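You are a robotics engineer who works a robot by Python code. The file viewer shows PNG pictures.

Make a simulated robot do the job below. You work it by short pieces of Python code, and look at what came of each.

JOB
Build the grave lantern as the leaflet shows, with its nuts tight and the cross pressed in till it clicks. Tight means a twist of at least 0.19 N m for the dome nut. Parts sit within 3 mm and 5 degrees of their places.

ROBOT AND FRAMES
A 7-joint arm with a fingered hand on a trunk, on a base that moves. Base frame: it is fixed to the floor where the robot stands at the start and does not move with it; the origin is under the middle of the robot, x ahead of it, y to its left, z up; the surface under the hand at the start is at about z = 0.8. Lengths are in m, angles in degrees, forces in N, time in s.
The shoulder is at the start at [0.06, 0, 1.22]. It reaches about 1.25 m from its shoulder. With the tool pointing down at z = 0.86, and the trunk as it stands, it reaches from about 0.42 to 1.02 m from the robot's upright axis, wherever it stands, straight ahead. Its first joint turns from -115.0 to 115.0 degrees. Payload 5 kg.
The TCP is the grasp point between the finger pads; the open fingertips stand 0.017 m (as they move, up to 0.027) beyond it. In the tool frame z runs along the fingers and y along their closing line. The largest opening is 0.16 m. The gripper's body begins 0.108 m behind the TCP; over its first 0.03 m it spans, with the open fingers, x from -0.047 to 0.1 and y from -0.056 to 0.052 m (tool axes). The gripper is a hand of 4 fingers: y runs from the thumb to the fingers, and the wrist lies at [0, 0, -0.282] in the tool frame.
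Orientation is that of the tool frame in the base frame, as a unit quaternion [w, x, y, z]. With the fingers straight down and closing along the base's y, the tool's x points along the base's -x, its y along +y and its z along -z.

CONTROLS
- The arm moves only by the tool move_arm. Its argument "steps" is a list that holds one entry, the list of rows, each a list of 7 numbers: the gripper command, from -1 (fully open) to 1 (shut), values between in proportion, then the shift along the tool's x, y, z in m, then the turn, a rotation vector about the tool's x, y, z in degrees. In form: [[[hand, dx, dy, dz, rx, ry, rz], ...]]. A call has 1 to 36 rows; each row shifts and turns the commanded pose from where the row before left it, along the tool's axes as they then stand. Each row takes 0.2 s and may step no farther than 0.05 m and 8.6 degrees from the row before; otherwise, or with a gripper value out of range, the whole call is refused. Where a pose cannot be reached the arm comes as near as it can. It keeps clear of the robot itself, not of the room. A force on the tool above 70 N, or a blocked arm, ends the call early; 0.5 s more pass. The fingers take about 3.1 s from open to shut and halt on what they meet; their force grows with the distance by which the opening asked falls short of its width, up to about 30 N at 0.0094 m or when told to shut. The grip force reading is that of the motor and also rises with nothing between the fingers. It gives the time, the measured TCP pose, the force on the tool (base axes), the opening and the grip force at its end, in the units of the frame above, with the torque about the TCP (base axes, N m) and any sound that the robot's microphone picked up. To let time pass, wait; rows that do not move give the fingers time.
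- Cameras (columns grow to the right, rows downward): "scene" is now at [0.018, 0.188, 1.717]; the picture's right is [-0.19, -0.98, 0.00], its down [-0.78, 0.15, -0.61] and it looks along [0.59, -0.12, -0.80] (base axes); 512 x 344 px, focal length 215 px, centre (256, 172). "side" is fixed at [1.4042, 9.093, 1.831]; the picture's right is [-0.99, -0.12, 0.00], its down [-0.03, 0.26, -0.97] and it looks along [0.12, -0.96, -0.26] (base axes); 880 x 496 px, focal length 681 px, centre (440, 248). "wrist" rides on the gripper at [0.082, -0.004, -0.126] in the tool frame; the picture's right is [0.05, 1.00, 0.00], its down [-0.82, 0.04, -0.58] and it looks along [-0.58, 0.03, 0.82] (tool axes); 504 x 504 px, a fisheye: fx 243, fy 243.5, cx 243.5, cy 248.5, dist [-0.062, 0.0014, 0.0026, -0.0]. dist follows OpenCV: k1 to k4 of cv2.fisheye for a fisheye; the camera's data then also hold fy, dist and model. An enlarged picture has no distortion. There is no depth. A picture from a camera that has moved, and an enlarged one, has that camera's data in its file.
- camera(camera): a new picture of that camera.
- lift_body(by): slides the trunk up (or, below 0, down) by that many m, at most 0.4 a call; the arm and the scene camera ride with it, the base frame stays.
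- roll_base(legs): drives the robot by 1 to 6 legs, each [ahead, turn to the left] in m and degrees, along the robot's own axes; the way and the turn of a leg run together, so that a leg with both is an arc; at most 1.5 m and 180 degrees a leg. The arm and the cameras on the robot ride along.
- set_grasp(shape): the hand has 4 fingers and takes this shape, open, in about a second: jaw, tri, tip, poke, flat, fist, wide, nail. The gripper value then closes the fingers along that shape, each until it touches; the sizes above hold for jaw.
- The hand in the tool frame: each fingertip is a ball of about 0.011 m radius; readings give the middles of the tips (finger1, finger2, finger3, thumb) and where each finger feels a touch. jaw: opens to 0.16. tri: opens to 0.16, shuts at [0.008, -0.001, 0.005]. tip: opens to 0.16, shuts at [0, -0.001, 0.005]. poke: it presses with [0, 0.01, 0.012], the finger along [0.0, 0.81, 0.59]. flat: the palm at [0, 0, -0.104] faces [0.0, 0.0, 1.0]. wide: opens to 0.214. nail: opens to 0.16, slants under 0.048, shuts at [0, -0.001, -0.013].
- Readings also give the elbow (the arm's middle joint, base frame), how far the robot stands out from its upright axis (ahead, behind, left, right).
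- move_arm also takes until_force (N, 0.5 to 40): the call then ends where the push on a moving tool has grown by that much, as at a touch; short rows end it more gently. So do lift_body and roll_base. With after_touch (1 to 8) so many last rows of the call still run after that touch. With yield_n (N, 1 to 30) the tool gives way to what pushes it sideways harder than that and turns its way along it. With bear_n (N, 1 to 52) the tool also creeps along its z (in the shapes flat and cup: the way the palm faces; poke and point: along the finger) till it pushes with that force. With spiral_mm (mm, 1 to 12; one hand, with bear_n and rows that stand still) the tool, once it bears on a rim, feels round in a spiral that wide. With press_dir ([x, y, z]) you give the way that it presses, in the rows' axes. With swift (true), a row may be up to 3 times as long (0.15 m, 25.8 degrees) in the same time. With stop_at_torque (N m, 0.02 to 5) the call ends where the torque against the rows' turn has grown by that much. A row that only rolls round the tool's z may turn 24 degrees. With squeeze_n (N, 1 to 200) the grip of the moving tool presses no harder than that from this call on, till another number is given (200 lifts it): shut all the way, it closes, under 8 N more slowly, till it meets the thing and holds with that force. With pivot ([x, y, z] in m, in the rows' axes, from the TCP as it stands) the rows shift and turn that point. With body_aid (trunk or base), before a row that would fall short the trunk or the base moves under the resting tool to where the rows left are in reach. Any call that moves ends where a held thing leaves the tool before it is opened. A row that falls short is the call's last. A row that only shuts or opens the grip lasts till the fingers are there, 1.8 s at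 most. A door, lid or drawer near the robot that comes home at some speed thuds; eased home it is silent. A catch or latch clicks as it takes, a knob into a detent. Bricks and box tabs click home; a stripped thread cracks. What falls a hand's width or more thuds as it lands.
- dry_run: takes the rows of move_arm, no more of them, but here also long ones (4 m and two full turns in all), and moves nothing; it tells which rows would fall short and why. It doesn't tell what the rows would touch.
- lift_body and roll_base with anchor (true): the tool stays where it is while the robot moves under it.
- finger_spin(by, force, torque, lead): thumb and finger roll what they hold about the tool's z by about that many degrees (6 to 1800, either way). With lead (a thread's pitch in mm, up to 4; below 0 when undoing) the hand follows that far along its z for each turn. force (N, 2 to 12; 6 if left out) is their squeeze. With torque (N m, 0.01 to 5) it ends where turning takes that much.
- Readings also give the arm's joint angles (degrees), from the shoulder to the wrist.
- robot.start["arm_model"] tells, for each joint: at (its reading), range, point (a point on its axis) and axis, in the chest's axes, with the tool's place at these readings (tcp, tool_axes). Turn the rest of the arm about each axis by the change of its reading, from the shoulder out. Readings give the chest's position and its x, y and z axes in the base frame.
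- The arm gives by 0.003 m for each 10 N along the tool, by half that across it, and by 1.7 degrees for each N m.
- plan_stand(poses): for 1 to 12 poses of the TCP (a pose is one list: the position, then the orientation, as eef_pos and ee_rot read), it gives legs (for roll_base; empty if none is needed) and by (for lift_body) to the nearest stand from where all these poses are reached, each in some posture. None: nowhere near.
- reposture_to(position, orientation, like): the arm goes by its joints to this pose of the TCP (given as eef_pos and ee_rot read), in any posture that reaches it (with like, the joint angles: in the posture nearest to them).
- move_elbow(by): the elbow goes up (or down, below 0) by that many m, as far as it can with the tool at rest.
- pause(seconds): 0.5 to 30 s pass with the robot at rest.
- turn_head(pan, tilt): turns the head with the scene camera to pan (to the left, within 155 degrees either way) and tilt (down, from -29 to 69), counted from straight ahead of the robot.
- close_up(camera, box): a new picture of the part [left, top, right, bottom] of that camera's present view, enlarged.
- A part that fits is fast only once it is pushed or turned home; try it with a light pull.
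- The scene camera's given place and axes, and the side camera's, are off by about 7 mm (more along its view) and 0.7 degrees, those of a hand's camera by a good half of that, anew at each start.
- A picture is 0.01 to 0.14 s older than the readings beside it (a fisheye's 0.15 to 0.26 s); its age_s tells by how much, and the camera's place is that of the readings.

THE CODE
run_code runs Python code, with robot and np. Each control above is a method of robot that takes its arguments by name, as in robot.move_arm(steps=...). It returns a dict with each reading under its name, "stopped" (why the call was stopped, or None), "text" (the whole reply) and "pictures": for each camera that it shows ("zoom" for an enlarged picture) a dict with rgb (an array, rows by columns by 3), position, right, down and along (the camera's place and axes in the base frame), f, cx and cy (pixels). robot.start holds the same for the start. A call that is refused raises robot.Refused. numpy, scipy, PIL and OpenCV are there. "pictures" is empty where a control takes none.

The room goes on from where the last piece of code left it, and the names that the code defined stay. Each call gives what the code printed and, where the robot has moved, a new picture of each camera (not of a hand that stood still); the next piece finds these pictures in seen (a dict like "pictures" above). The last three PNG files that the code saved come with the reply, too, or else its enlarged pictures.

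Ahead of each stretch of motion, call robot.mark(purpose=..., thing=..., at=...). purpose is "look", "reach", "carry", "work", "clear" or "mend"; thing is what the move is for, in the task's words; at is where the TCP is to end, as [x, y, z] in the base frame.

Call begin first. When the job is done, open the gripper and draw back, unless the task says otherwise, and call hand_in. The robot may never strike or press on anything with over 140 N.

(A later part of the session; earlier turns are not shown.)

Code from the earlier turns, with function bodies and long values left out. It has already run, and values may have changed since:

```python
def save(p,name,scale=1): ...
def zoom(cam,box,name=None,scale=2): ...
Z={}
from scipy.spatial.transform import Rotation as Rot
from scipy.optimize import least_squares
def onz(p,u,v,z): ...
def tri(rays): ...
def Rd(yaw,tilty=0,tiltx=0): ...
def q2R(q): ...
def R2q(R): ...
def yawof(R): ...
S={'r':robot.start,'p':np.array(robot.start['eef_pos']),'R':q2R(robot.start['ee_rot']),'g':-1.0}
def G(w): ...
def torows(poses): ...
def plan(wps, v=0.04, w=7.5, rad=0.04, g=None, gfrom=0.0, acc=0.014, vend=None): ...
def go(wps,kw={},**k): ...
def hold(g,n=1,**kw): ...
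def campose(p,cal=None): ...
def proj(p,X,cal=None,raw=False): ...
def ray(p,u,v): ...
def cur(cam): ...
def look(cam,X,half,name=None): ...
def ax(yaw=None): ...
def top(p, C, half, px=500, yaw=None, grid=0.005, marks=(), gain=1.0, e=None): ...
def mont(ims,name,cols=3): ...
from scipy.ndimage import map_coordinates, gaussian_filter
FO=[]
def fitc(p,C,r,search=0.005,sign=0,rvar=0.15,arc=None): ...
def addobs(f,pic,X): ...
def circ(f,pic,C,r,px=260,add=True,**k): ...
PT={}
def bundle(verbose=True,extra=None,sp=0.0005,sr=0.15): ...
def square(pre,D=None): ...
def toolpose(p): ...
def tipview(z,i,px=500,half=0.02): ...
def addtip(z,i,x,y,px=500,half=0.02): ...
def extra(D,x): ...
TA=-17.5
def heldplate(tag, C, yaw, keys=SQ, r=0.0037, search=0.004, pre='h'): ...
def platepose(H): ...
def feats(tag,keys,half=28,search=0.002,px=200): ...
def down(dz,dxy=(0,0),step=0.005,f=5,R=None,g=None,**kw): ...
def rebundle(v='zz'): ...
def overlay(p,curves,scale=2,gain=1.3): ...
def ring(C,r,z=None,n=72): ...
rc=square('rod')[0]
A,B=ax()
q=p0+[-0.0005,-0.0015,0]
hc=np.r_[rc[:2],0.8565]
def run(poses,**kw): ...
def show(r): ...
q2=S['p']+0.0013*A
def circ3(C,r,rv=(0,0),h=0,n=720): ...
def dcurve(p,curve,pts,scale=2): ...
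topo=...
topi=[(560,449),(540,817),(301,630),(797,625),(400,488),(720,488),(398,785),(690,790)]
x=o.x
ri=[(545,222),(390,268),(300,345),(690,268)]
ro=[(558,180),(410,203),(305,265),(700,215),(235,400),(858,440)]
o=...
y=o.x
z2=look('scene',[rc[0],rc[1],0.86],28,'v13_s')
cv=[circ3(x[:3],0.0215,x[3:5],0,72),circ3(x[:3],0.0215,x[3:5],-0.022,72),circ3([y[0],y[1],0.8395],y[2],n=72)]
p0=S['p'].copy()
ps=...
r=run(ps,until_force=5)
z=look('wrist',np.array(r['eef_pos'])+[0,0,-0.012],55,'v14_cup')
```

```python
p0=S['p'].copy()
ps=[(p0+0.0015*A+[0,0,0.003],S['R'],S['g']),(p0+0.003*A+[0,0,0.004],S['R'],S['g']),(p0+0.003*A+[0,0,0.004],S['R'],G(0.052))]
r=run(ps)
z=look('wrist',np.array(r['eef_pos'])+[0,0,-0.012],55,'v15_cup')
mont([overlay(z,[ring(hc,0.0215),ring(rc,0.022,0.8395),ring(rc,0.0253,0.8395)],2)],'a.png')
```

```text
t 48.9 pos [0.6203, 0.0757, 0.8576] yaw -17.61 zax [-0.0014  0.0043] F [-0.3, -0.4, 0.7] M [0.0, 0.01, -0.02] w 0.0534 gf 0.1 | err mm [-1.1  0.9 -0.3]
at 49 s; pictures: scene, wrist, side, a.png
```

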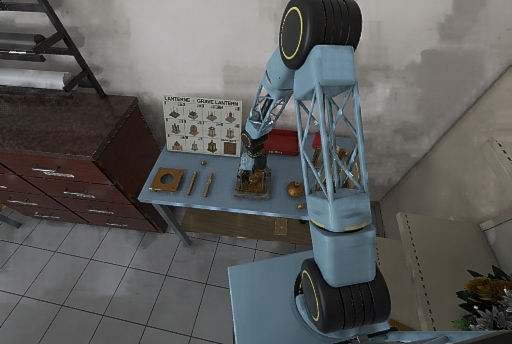

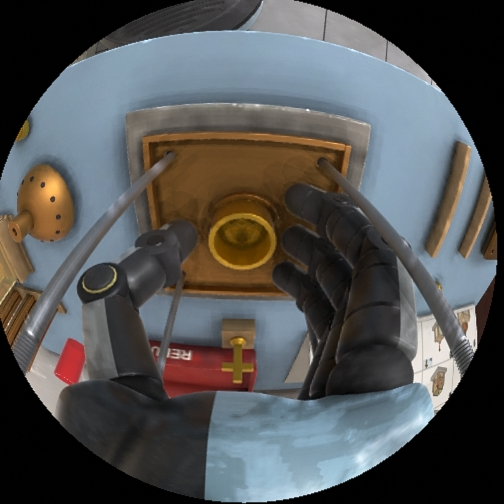

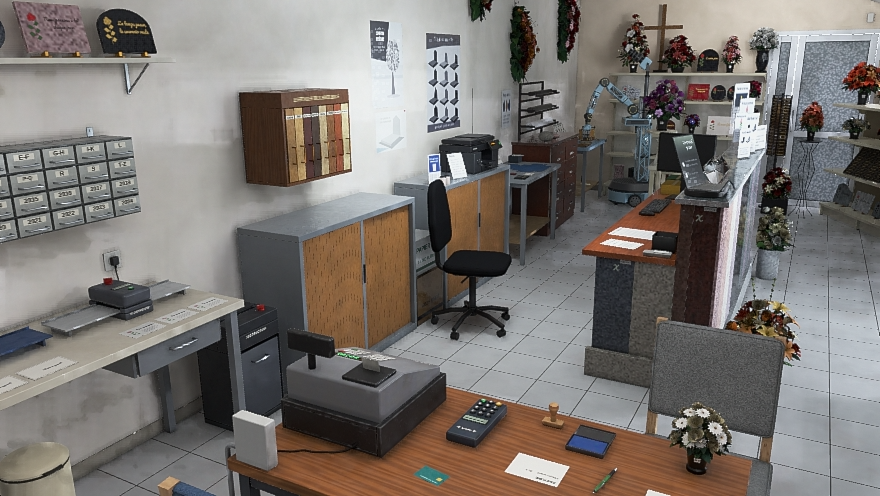

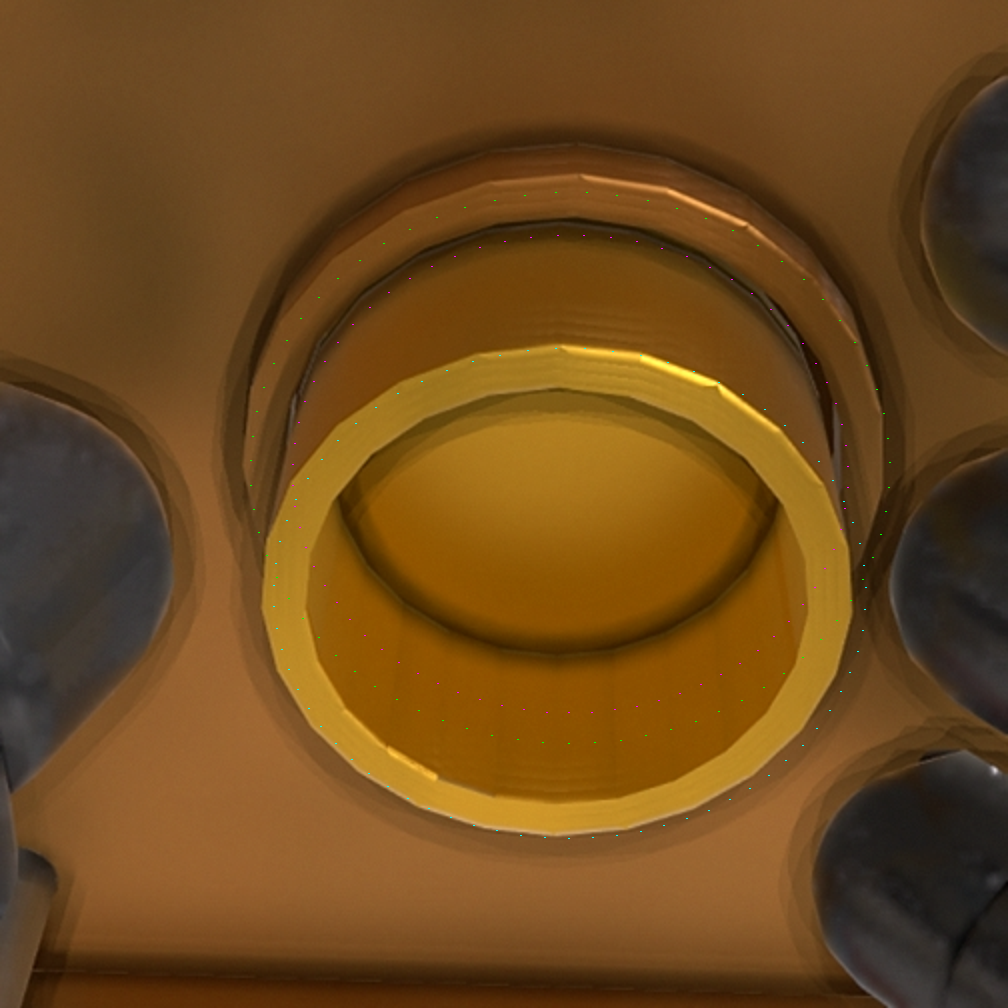

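```python
def ab(X): 
    A,B=ax(); d=np.array(X)-RC; return np.array([d@A,d@B,X[2]])
def W(a,b,z):
    A,B=ax(); x=RC+a*A+b*B; x[2]=z; return x
RC=square('rod')[0].copy()
def edgefit(model,x0,xs,pics,rng=(8,4,2.5),prior=None,show_=None):
    # model(x) -> list of (picname, Nx3 points along a curve); rng in px of the zoom
    x=np.array(x0,float); GR={}
    for n in pics:
        im=gaussian_filter(np.sqrt(np.asarray(Z[n]['rgb']).astype(float)),(0.7,0.7,0)); GR[n]=np.gradient(im,axis=(0,1))
    for R_ in rng:
        T=[]
        for n,c in model(x):
            uv=proj(Z[n],c); t=np.gradient(uv,axis=0); t/=np.linalg.norm(t,axis=1)[:,None]+1e-9; nn=np.c_[-t[:,1],t[:,0]]
            s=np.arange(-R_,R_+.01,0.2); Q=uv[:,None,:]+s[None,:,None]*nn[:,None,:]-0.5; gy,gx=GR[n]
            g=np.sqrt(sum((map_coordinates(gx[...,k],[Q[...,1],Q[...,0]],order=1)*nn[:,:1]+map_coordinates(gy[...,k],[Q[...,1],Q[...,0]],order=1)*nn[:,1:])**2 for k in range(3)))
            g=gaussian_filter(g,(1.0,0)); j=(g*np.exp(-0.5*(s/R_)**2)).argmax(1); m=g[np.arange(len(j)),j]
            w=np.clip(m/0.25,0,1)*((j>0)&(j<len(s)-1))
            T.append((uv+s[j][:,None]*nn,nn,w))
        def f(x):
            e=[((proj(Z[n],c)-q)*nn).sum(1)*w for (n,c),(q,nn,w) in zip(model(x),T)]
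            if prior: e.append(prior(x))
            return np.concatenate(e)
        o=least_squares(f,x,x_scale=xs,loss='cauchy',f_scale=0.7); x=o.x
    print('edgefit median px %.2f'%np.median(np.abs(o.fun)))
    return x
def ovl(model,x,n,scale=2,gain=1.3): return overlay(Z[n],[c for m,c in model(x) if m==n],scale,gain)
def arc(C,r,a0,a1,rv=(0,0),h=0,n=40):
    A,B=ax(); t=np.radians(np.linspace(a0,a1,n)); L=r*np.cos(t)[:,None]*A+r*np.sin(t)[:,None]*B+[0,0,h]
    return np.array(C)+Rot.from_rotvec(rv[0]*A+rv[1]*B).apply(L)
def sil(pic,C,r,h0,h1,rv=(0,0),n=25):
    A,B=ax(); u=Rot.from_rotvec(rv[0]*A+rv[1]*B).apply([0,0,1.]); o=campose(Z[pic])[0]-C; o=o-u*(o@u); D=np.linalg.norm(o); e=o/D; f=np.cross(u,e); c=r/D; s=np.sqrt(1-c*c)
    return [(pic,np.array(C)+r*(c*e+k*s*f)+np.linspace(h0,h1,n)[:,None]*u) for k in(1,-1)]
X=tri([ray(Z['w_posts'],590/2,596/2),ray(Z['s_racks'],1016/3,352/3)])[0]
mc=lambda x:[('w_posts',arc(x[:3],x[3],0,360)),('s_racks',arc(x[:3],x[3],-180,60))]
xc=edgefit(mc,np.r_[X,0.017],0.001,['w_posts','s_racks']); print('candle',xc,ab(xc[:3]))
X=onz(Z['s_racks'],724/3,125/3,0.895)
mg=lambda x:[('s_racks',arc(x[:3],x[3],0,360)),('s_racks',arc([x[0],x[1],0.8],x[3],90,160))]+sil('s_racks',x[:3],x[3],-0.06,0)
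xg=edgefit(mg,np.r_[X,0.029],0.001,['s_racks']); print('glass',xg,ab(xg[:3]))
mont([ovl(mc,xc,'w_posts',1.5),ovl(lambda x:mc(xc)+mg(xg),0,'s_racks',2)],'a.png')
for k in('post1','post2','post3','post4','dome'): print(k,ab(PT[k]))
z=look('wrist',np.array(S['r']['eef_pos'])+[0,0,-0.0]+0.05*B+[0,0,0.03],90,'v15_f'); z2=look('wrist',np.array(S['r']['eef_pos'])-0.05*B+[0,0,0.03],70,'v15_t')
o=np.array(S['r']['eef_pos']); up=np.array([0,0,1.])
mont([top(z,o-0.0425*A+0.05*B+0.04*up,0.06,600,grid=0.01,e=(up,B),gain=2),top(z2,o-0.014*A-0.05*B+0.04*up,0.06,600,grid=0.01,e=(up,B),gain=2)],'b.png')
```

```text
edgefit median px 0.13
candle [ 0.7369 -0.406   0.86    0.0173] [ 0.2547 -0.4286  0.86  ]
edgefit median px 0.18
glass [ 0.8175 -0.3347  0.8928  0.0272] [ 0.3101 -0.3365  0.8928]
post1 [ 0.165  -0.31    0.9377]
post2 [ 0.1652 -0.3701  0.9377]
post3 [ 0.1652 -0.4302  0.9377]
post4 [ 0.1653 -0.4904  0.9377]
dome [-0.0113 -0.2146  0.8643]
at 49 s; pictures: b.png
```

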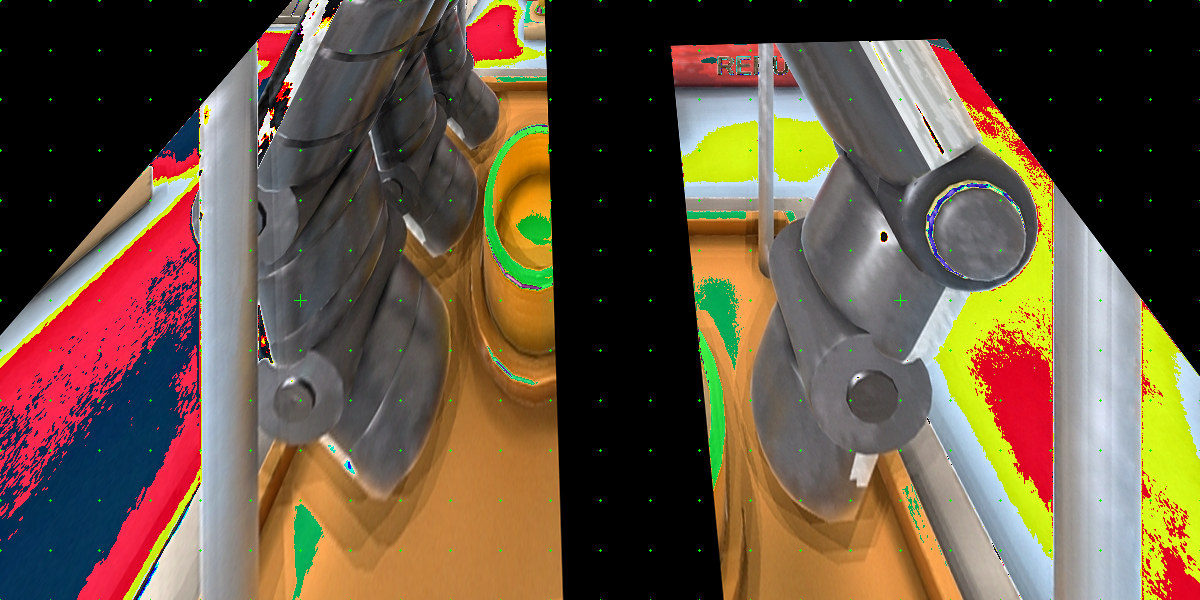

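```python
CAN=xc[:3].copy(); GL=xg[:3].copy()
robot.mark(purpose="clear",thing="candle cup",at=[float(S['p'][0]),float(S['p'][1]),1.0])
p0=S['p'].copy()
ps=plan([((p0[0],p0[1],1.05),Rd(TA)),((CAN[0],CAN[1],1.05),Rd(TA+15)),((CAN[0],CAN[1],0.895),None)],rad=0.05,g=G(0.056),gfrom=0.3,acc=0.008)
print(len(ps))
robot.mark(purpose="reach",thing="candle",at=[float(CAN[0]),float(CAN[1]),0.853])
r=run(ps)
z=look('wrist',CAN-[0,0,0.02],50,'v16_c')
mc=lambda x:[('v16_c',arc(x[:3],x[3],0,360))]+sil('v16_c',x[:3],x[3],-0.05,-0.003)+[('v16_c',arc([x[0],x[1],0.80],x[3],120,240))]
x=edgefit(mc,np.r_[CAN,0.0173],0.001,['v16_c'],rng=(15,8,4,2.5),prior=lambda x:[(x[2]-0.86)/0.0002]); print(x,ab(x[:3]))
ims=feats('v16',['post2','post3','post4'],search=0.003,px=250)
mont([ovl(mc,x,'v16_c',1.5)],'a.png'); mont(ims,'b.png')
```

```text
25
t 54.2 pos [0.7363, -0.4057, 0.8944] yaw -2.75 zax [-0.002 -0.002] F [0.5, 0.1, -0.3] M [-0.02, -0.01, -0.05] w 0.0563 gf 0.1 | err mm [-0.6  0.3 -0.6]
edgefit median px 0.12
[ 0.7359 -0.4057  0.8571  0.0174] [ 0.2537 -0.4287  0.8571]
post2    v16_post2    [ 0.6681 -0.3265  0.9377] r 3.19
post3    v16_post3    [ 0.6508 -0.3813  0.9377] r 3.21
post4    v16_post4    [ 0.6334 -0.4361  0.9377] r 3.18
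at 54 s; pictures: scene, wrist, side, a.png, b.png
```

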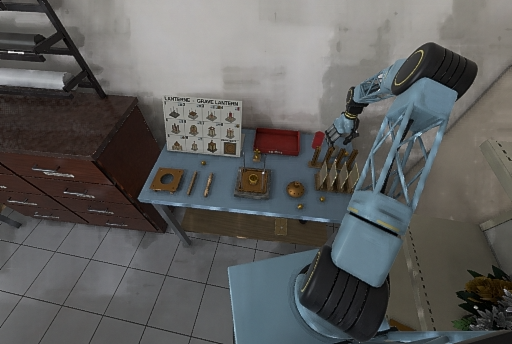

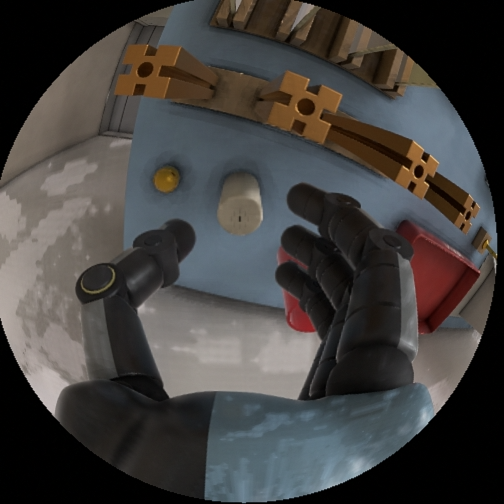

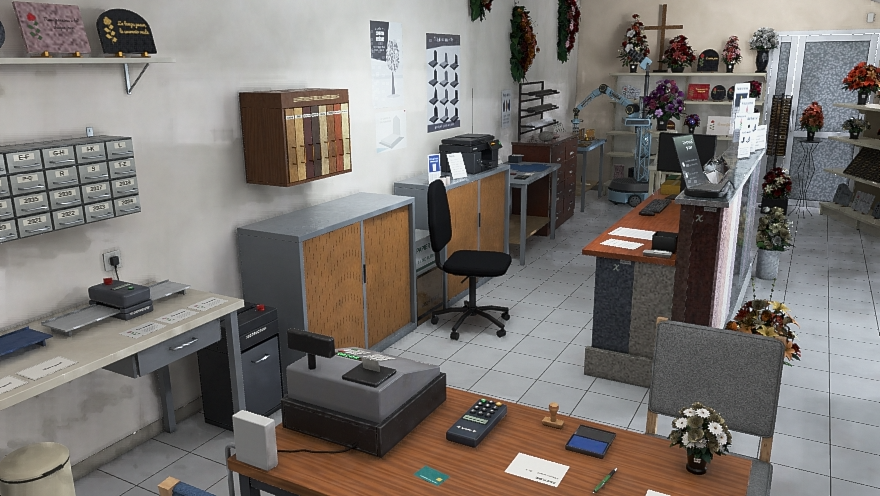

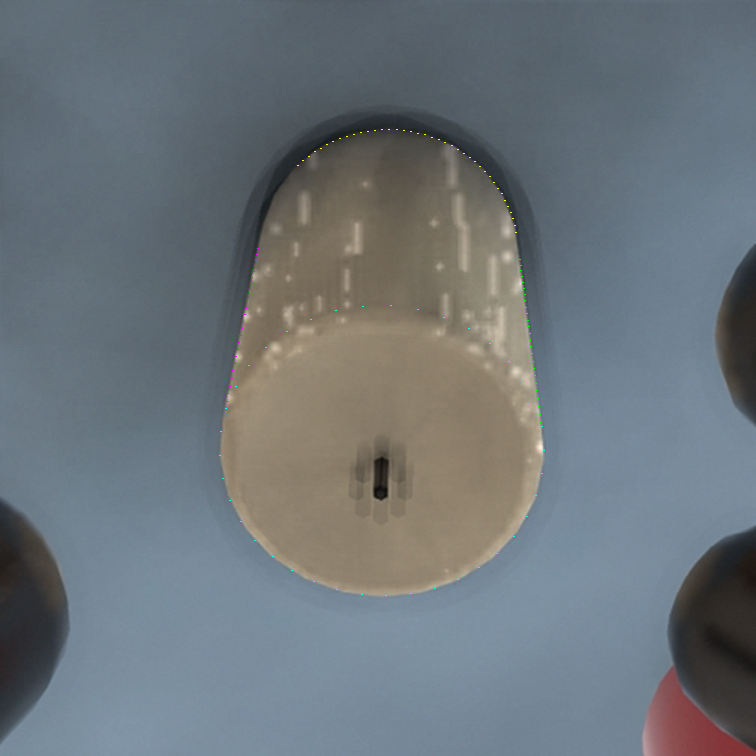

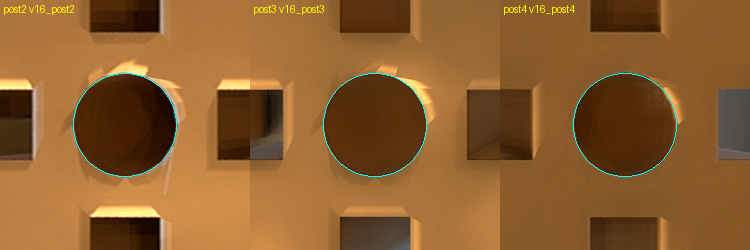

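```python
rebundle(('post','rod','dome')); print(square('rod'))
RC=square('rod')[0].copy()
z=look('wrist',PT['post3'],50,'v16_p3'); 
for n in('v16_p3','v16_c'): Z[n]['dp'],Z[n]['dr']=Z['v16_post3']['dp'],Z['v16_post3']['dr']
x=edgefit(mc,x,0.001,['v16_c'],rng=(8,4,2.5)); print(x,ab(x[:3])); xc=x
top(z,PT['post3'],0.015,750,grid=0.001).save('a.png')
```

```text
wrist mm [ 4.9541 -4.1943 -3.2315] deg [-0.1134 -0.4588  0.2044] sd [0.5802 0.5053 0.7698] [0.1316 0.1073 0.0993]
scene mm [-4.8785 -5.139   0.4074] deg [-0.472   0.4079 -0.2986]
rms mm 0.13 [(('rfFL', 's_plates'), np.float64(0.32)), (('post4', 's_racks'), np.float64(0.31)), (('flNR', 's_plates'), np.float64(0.27))]
('wrist', 0) [ 0.38  0.62 -0.91] [-0.05 -0.04  0.  ]
('wrist', 1.9) [-0.64  0.09 -0.16] [-0.19 -0.01 -0.05]
('wrist', 4.7) [-0.35 -0.27  1.53] [-0.12 -0.03  0.04]
('wrist', 11.8) [ 0.68  0.24 -0.46] [ 0.05 -0.12 -0.02]
('wrist', 26.2) [-0.07 -0.53 -0.73] [ 0.16  0.1  -0.18]
('wrist', 54.2) [-0.   -0.15  1.57] [ 0.03 -0.   -0.03]
dome [ 0.5471 -0.1215  0.8636] [0.7 0.6 0.9]
post1 [ 0.6869 -0.2661  0.9362] [0.7 0.6 0.9]
post2 [ 0.6688 -0.3236  0.9362] [0.7 0.7 0.9]
post3 [ 0.6507 -0.3808  0.9362] [0.7 0.7 0.9]
post4 [ 0.6327 -0.4378  0.9362] [0.8 0.8 0.9]
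rodFR [0.6553 0.0167 0.9811] [0.6 0.6 0.8]
rodNL [0.5901 0.1423 0.9811] [0.6 0.6 0.8]
rodNR [0.5599 0.0468 0.9811] [0.6 0.6 0.8]
(array([0.6227, 0.0795, 0.9811]), np.float64(-17.53088054514105), np.float64(0.09997148803401493), np.float64(0.10010225261212899))
edgefit median px 0.16
[ 0.7362 -0.4058  0.8578  0.0175] [ 0.2542 -0.4287  0.8578]
at 54 s; pictures: a.png
```

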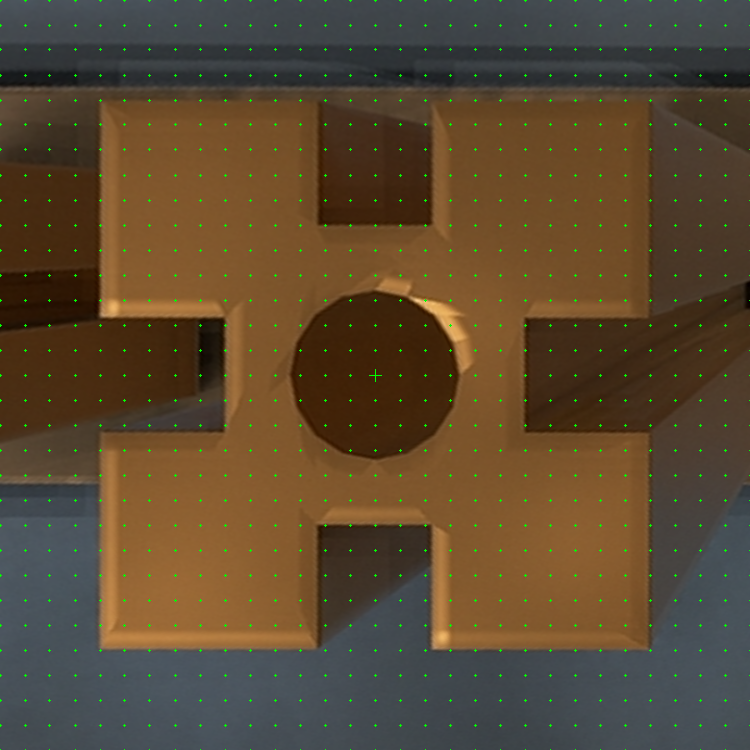

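```python
A1,B1=ax(TA+15)
t=xc[:3]-0.0015*B1
m=np.array(r['eef_pos'])
dxy=(t-S['p'])[:2]; print(dxy)
r=down(S['p'][2]-0.850,dxy,f=4)
if not r['stopped']:
    z=look('wrist',xc[:3]-[0,0,0.02],55,'v17_c')
    mc=lambda x:[('v17_c',arc(x[:3],0.0175,-70,70)),('v17_c',arc([x[0],x[1],x[3]],0.0175,120,240))]+sil('v17_c',x[:3],0.0175,-0.05,-0.025)
    x=edgefit(mc,np.r_[xc[:3],0.8],0.001,['v17_c'],rng=(15,8,4,2.5),prior=lambda x:[(x[2]-x[3]-0.0578)/0.00005]); print(x,x[:3]-np.array(r['eef_pos']))
    mont([ovl(mc,x,'v17_c',1.2)],'a.png')
    if np.linalg.norm(x[:2]-xc[:2])<0.003: r=hold(G(0.020),1,squeeze_n=12)
```

```text
[-0.0008 -0.0014]
t 56.5 pos [0.7339, -0.4063, 0.8493] yaw -2.75 zax [-0.002 -0.002] F [0.3, 0.2, -0.3] M [-0.01, -0.01, -0.03] w 0.0563 gf 0.1 | err mm [-2.2  1.  -0.7]
edgefit median px 0.11
[ 0.7356 -0.4048  0.8589  0.8008] [0.0017 0.0015 0.0096]
t 58.1 pos [0.7341, -0.4062, 0.8492] yaw -2.75 zax [-0.002 -0.002] F [-0.9, 0.6, 0.9] M [0.03, 0.01, -0.02] w 0.0269 gf 11.8 | err mm [-2.   1.1 -0.8]
   >> mean force: [0.02, -0.25, 0.48]
   >> touch: [-, [-0.0003, 0.02, 0.0059], -, [-0.001, -0.0151, 0.004]]
at 58 s; pictures: scene, wrist, side, a.png
```

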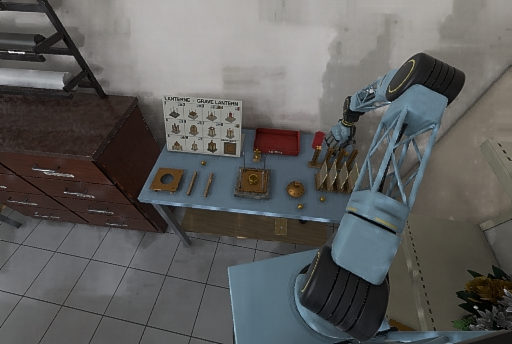

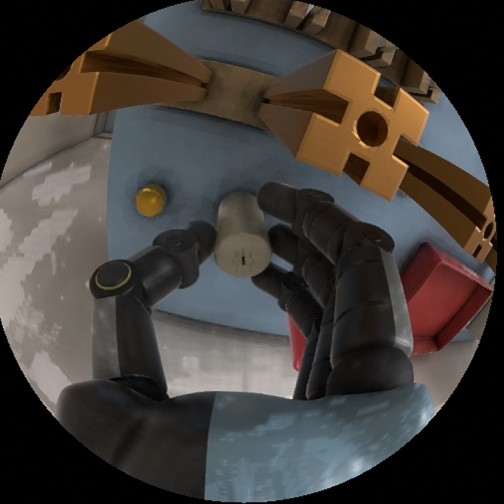

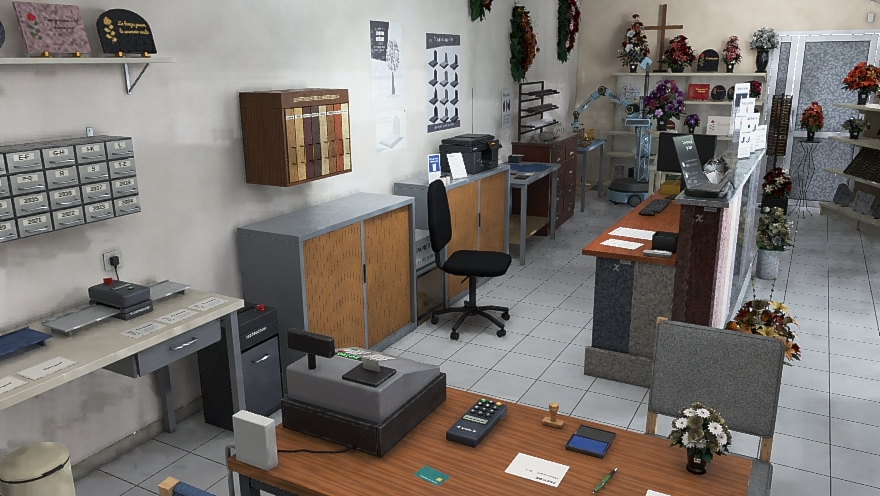

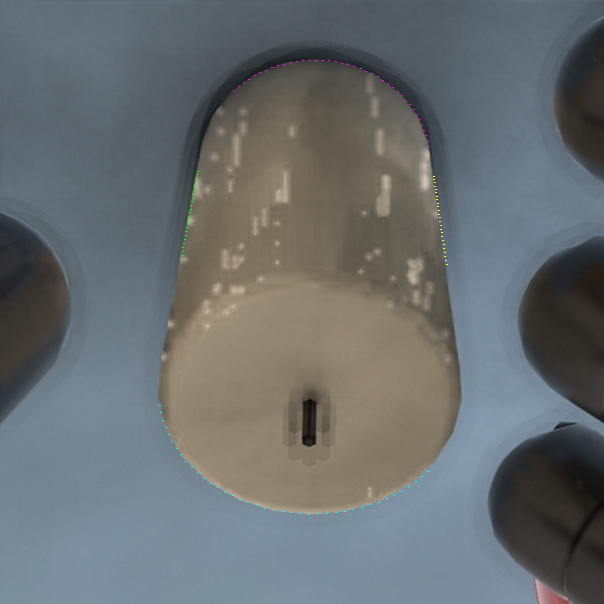

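```python
def cylmodel(n,r,h,toparc=(-70,70),botarc=(120,240),silr=(-0.05,-0.025)):
    return lambda x:[(n,arc(x[:3],r,*toparc,rv=x[3:5])),(n,arc(x[:3],r,*botarc,rv=x[3:5],h=-h))]+sil(n,x[:3],r,*silr,rv=x[3:5])
z=look('wrist',xc[:3]-[0,0,0.02],55,'v18_c')
mc=cylmodel('v18_c',0.0175,0.0578,toparc=(-55,55))
x=edgefit(mc,np.r_[x[:3],0,0],[.001]*3+[.02]*2,['v18_c'],rng=(15,8,4,2.5),prior=lambda q:[(q[2]-0.8589)/0.00005]); print(x[:3],np.degrees(x[3:]))
o,R=toolpose(z); off=R.inv().apply(x[:3]-o); print(off)
t=RC-Rd(TA).apply(off)
robot.mark(purpose="carry",thing="candle",at=[float(t[0]),float(t[1]),0.886])
p0=S['p'].copy()
r=go([((p0[0],p0[1],1.07),None),((t[0],t[1],1.07),Rd(TA)),((t[0],t[1],0.915),None)],rad=0.05,v=0.04,acc=0.008)
o,R=np.array(r['eef_pos']),q2R(r['ee_rot'])
z=look('wrist',o-[0,0,0.03],60,'v19_c')
mc=cylmodel('v19_c',0.0175,0.0578,toparc=(-45,55),silr=(-0.055,-0.03))
x=edgefit(mc,np.r_[o+R.apply(off),0,0],[.001]*3+[.02]*2,['v19_c'],rng=(15,8,4,2.5),prior=lambda q:[(q[2]-o[2]+off[2])/0.00005]); print(ab(x[:3]),np.degrees(x[3:]),'bottom',ab(arc(x[:3],0,0,1,rv=x[3:5],h=-0.0578)[0]))
mu=lambda y:[('v19_c',arc(y[:3],0.0215,120,250)),('v19_c',arc(y[:3],0.0182,135,235))]
y=edgefit(mu,np.r_[RC[:2],0.8565],0.001,['v19_c'],rng=(10,6,4,2.5),prior=lambda q:[(q[2]-0.8565)/0.0001]); print('cup',ab(y))
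mont([ovl(lambda _:mc(x)+mu(y),0,'v19_c',2)],'a.png')
```

```text
edgefit median px 0.14
[ 0.7363 -0.403   0.8589] [-2.9071 -0.0589]
[-0.0021  0.0032 -0.0097]
t 63.6 pos [0.6194, 0.0777, 0.9127] yaw -17.49 zax [0.0006 0.004 ] F [-0.6, 0.2, -0.4] M [0.01, 0.03, 0.01] w 0.0231 gf 9.4 | err mm [-0.4  0.7 -2.3]
   >> touch: [-, [0.0002, 0.02, 0.0067], -, [-0.0005, -0.0152, 0.0051]]
edgefit median px 0.11
[-0.001   0.0002  0.9236] [-1.9528  1.0092] bottom [-0.002  -0.0017  0.8659]
edgefit median px 0.35
cup [0.0002 0.0011 0.8565]
at 64 s; pictures: scene, wrist, side, a.png
```

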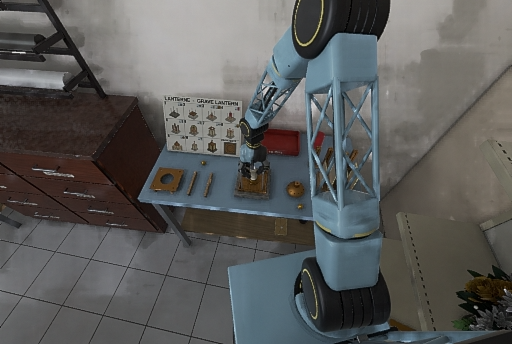

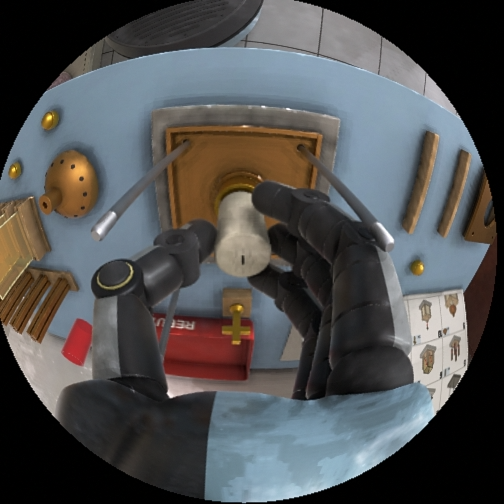

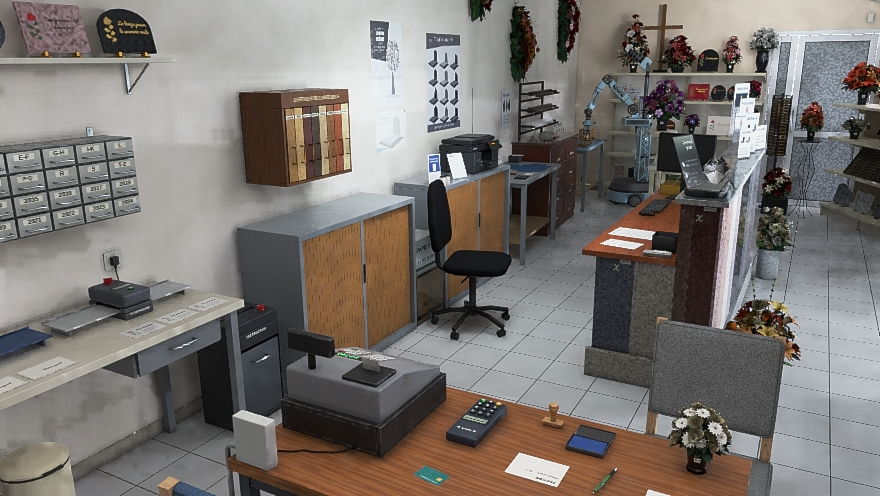

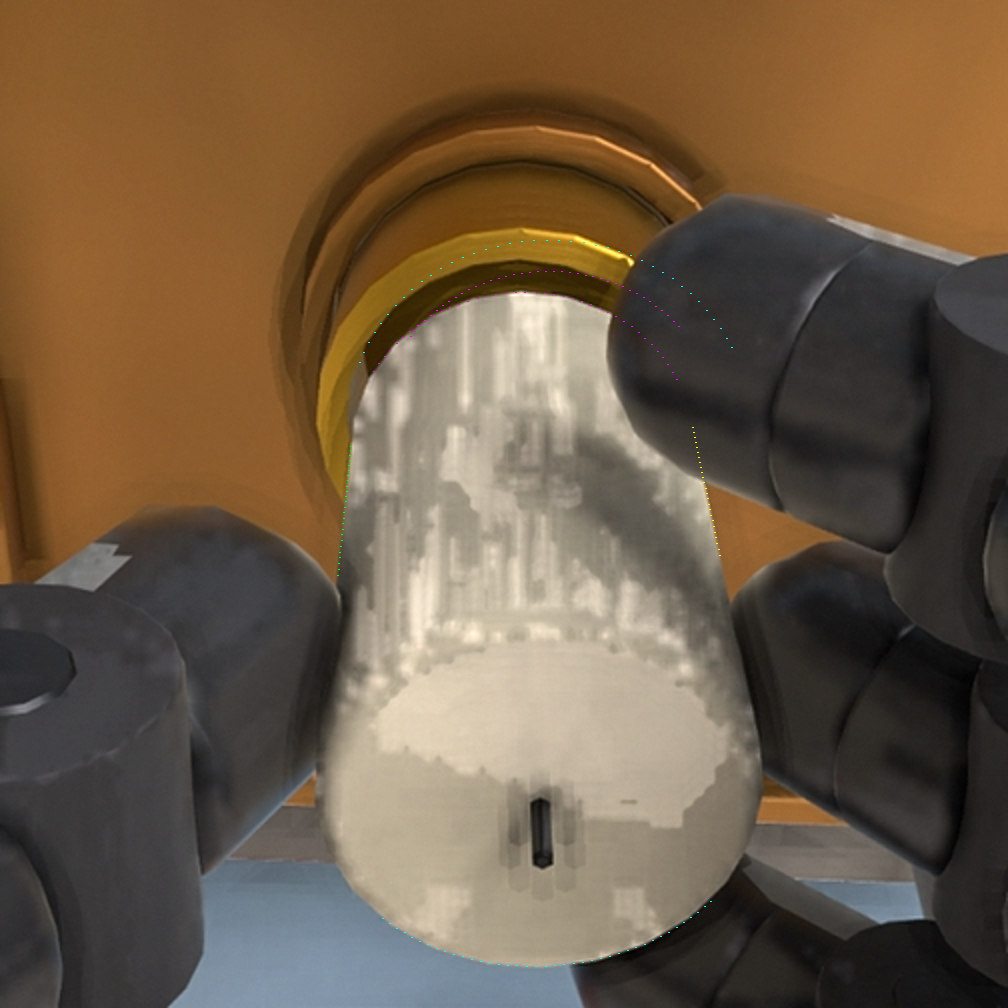

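```python
mu=lambda y:[('v19_c',arc(y[:3],0.0215,155,270)),('v19_c',arc(y[:3],0.0182,155,235)),('v19_c',arc([y[0],y[1],y[2]-0.017],0.0253,145,250))]
y=edgefit(mu,W(-0.0013,-0.001,0.8565),0.001,['v19_c'],rng=(6,4,2.5),prior=lambda q:[(q[2]-0.8565)/0.0003]); print('cup',ab(y))
mc=cylmodel('v19_c',0.0175,0.0578,toparc=(-90,90),botarc=(155,250),silr=(-0.045,-0.028))
x=edgefit(mc,x,[.001]*3+[.02]*2,['v19_c'],rng=(4,2.5)); print(ab(x[:3]),np.degrees(x[3:]),'bottom',ab(arc(x[:3],0,0,1,rv=x[3:5],h=-0.0578)[0]))
z2=look('scene',[RC[0],RC[1],0.88],28,'v19_s'); z2['dp'],z2['dr']=Z['s_pl']['dp'],Z['s_pl']['dr']
mont([ovl(lambda _:mc(x)+mu(y),0,'v19_c',1.7),overlay(z2,[c for n,c in mc(x)[:2]+mu(y)],6).crop((1150,600,1950,1450))],'a.png')
```

```text
edgefit median px 0.48
cup [-0.0035 -0.0018  0.8635]
edgefit median px 0.12
[-0.001   0.0002  0.9236] [-1.8553  1.0023] bottom [-0.002  -0.0017  0.8658]
at 64 s; pictures: a.png
```

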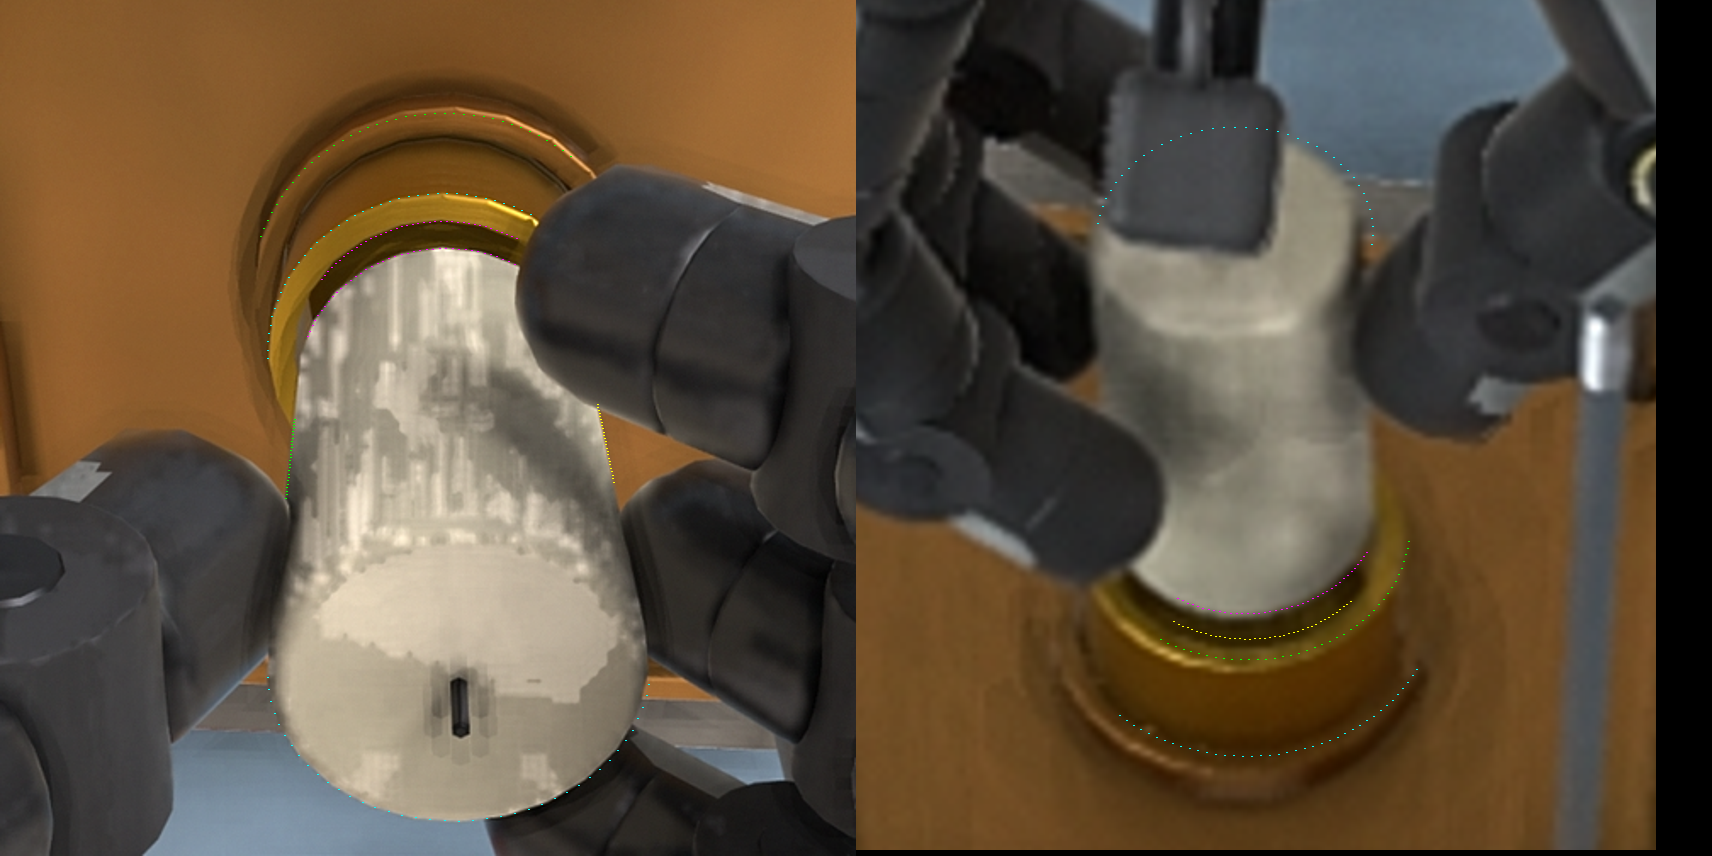

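```python
def syncview():
    ref={}
    for p in Z.values():
        if 'dp' in p and p['cam']=='wrist': ref.setdefault(p['view'],p)
    for p in Z.values():
        if p['cam']=='scene' and p['view']!=0 and not any(Z[o[1]]['cam']=='scene' and Z[o[1]]['view']==p['view'] for o in FO): p['dp'],p['dr']=Z['s_pl']['dp'],Z['s_pl']['dr']
ims=feats('v19',['rodNR','rodNL','dome'],search=0.003)
rebundle(); syncview(); RC=square('rod')[0].copy(); print(RC)
mu=lambda y:[('v19_c',arc([y[0],y[1],0.857],0.0215,155,270)),('v19_c',arc([y[0],y[1],0.857],0.0182,155,235))]
y=edgefit(mu,W(-0.0007,-0.001,0.8565)[:2],0.001,['v19_c'],rng=(6,4,2.5)); print('cup',ab(np.r_[y,0]))
x=edgefit(mc,x,[.001]*3+[.02]*2,['v19_c'],rng=(8,4,2.5)); print(ab(x[:3]),np.degrees(x[3:]),'bottom',ab(arc(x[:3],0,0,1,rv=x[3:5],h=-0.0578)[0]))
mont(ims+[ovl(lambda _:mc(x)+mu(y),0,'v19_c',1.2)],'a.png',4) if False else mont([ovl(lambda _:mc(x)+mu(y),0,'v19_c',1.5)],'a.png'); mont(ims,'b.png')
```

```text
rodNR    v19_rodNR    [0.5591 0.0445 0.9811] r 2.00
rodNL    v19_rodNL    [0.5899 0.1422 0.9811] r 2.03
dome     v19_dome     [ 0.5465 -0.1229  0.8636] r 4.02
wrist mm [ 5.0676 -4.0962 -3.2852] deg [-0.0757 -0.4851  0.1736] sd [0.5654 0.492  0.768 ] [0.1254 0.1013 0.0948]
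scene mm [-4.5551 -5.1813  0.0918] deg [-0.4785  0.3965 -0.3293]
rms mm 0.13 [(('rfFL', 's_plates'), np.float64(0.32)), (('post4', 's_racks'), np.float64(0.29)), (('flNL', 's_plates'), np.float64(0.28))]
('wrist', 1.9) [-0.96 -0.28  0.01] [-0.15 -0.04 -0.02]
('wrist', 4.7) [-0.6  -0.37  1.77] [-0.11  0.01  0.05]
('wrist', 11.8) [ 0.47  0.17 -0.29] [ 0.06 -0.13 -0.01]
('wrist', 26.2) [-0.18 -0.61 -0.59] [ 0.16  0.1  -0.17]
('wrist', 54.2) [-0.   -0.22  1.78] [ 0.02 -0.01 -0.02]
('wrist', 63.6) [ 1.06  0.84 -0.7 ] [-0.06  0.06 -0.06]
[0.6223 0.0793 0.9817]
edgefit median px 0.10
cup [-0.0004 -0.001   0.    ]
edgefit median px 0.13
[-0.0001  0.0014  0.9229] [-1.9573  1.0835] bottom [-0.0012 -0.0006  0.8651]
at 64 s; pictures: a.png, b.png
```

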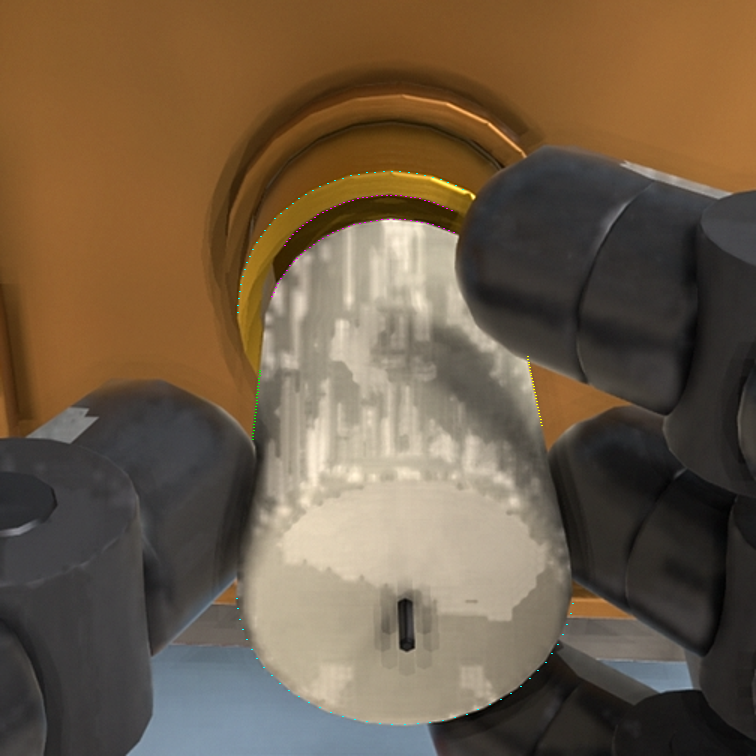

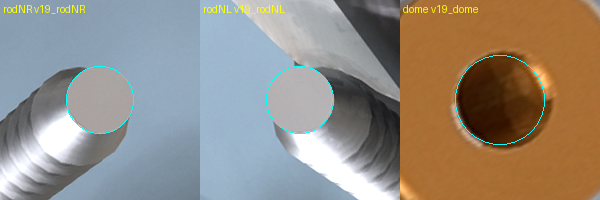

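```python
A,B=ax(); p0=S['p'].copy()
ps=[(p0+0.0008*A-0.0004*B+[0,0,-dz]+(-0.019*A-0.034*B)*max(0,dz-0.009),S['R'],S['g']) for dz in (0.002,0.005,0.007,0.009,0.011,0.014,0.018,0.022,0.025,0.028,0.030,0.032)]
r=run(ps,until_force=2.5)
o=np.array(r['eef_pos'])
z=look('wrist',o-[0,0,0.03],60,'v20_c'); save(z,'a.png',1.6)
```

```text
t 66.6 pos [0.6203, 0.0768, 0.8879] yaw -17.49 zax [-0.0014  0.0043] F [0.0, 0.8, 0.9] M [-0.01, 0.02, -0.01] w 0.0231 gf 9.4 | err mm [ 0.4  0.9 -0. ]
   >> touch: [-, [-0.0003, 0.0187, 0.0073], -, [-0.0011, -0.0151, 0.0051]]
   >> stopped in row 12: the force on the tool changed by as much as was asked; the commanded pose now lies on the row's line, as far along as the tool got
at 67 s; pictures: scene, wrist, side, a.png
```

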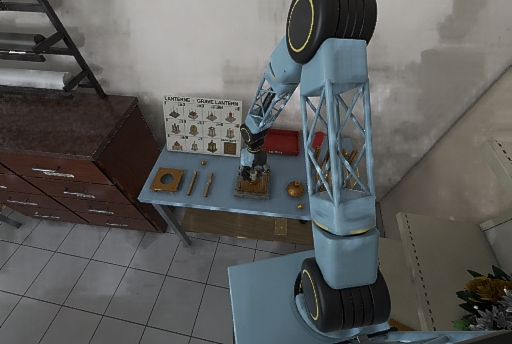

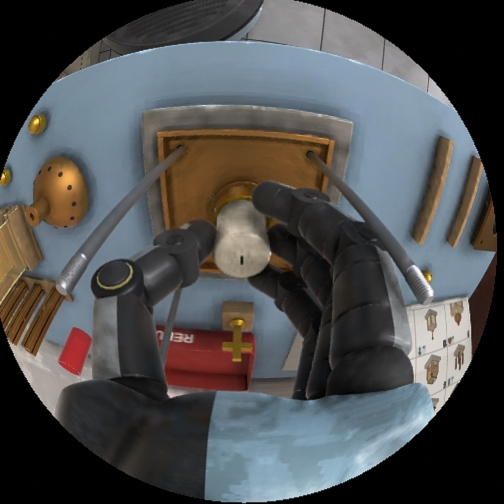

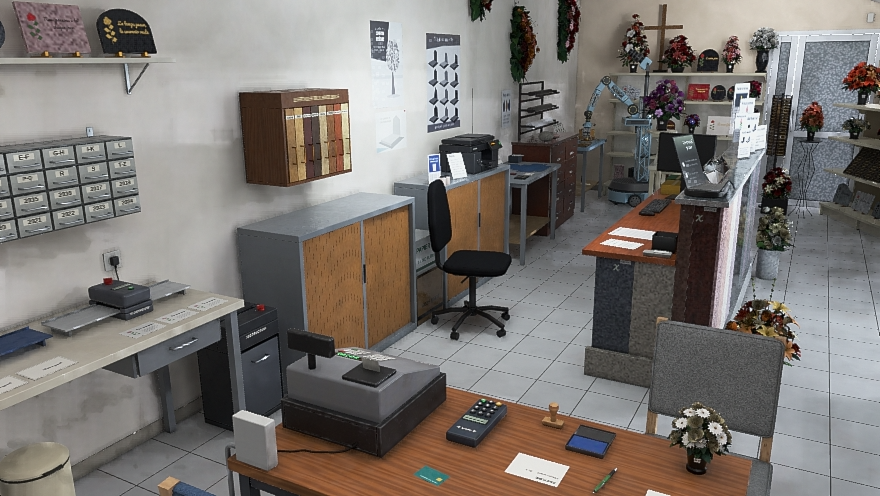

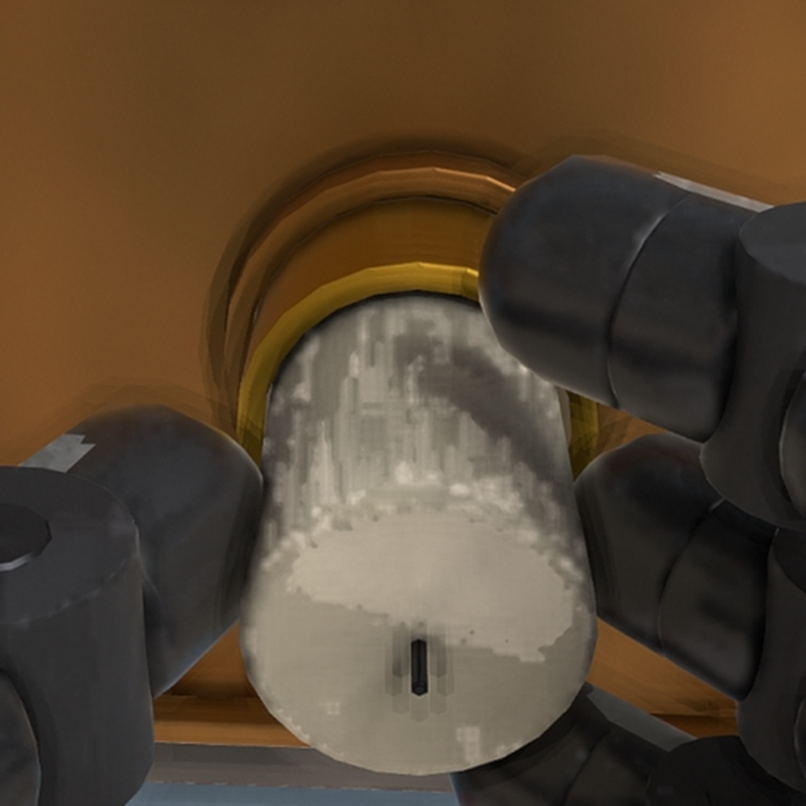

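```python
p0=S['p'].copy()
robot.mark(purpose="clear",thing="candle",at=[float(p0[0]),float(p0[1]),1.0])
r=hold(G(0.050),1)
z=look('wrist',p0-[0,0,0.03],60,'v21_c'); save(z,'b.png',1.2)
robot.mark(purpose="reach",thing="red glass",at=[float(GL[0]),float(GL[1]),0.885])
r=go([((p0[0],p0[1],1.05),Rd(TA)),((GL[0],GL[1],1.05),None),((GL[0],GL[1],0.93),None)],rad=0.05,g=G(0.078),gfrom=0.3,acc=0.008)
z=look('wrist',GL-[0,0,0.03],70,'v22_g'); save(z,'a.png',2)
```

```text
t 68.2 pos [0.6203, 0.0769, 0.8877] yaw -17.49 zax [-0.0014  0.0043] F [-0.2, 0.0, 0.2] M [0.0, -0.02, 0.02] w 0.0496 gf 0.1 | err mm [ 0.4  1.  -0.2]
   >> mean force: [0.05, -0.06, 0.27]
t 73.1 pos [0.8148, -0.3373, 0.9281] yaw -17.49 zax [-0.0014  0.0043] F [-0.4, 1.0, -0.5] M [-0.01, -0.01, -0.03] w 0.0769 gf 0.1 | err mm [-2.7 -2.6 -1.9]
at 73 s; pictures: scene, wrist, side, b.png, a.png
```

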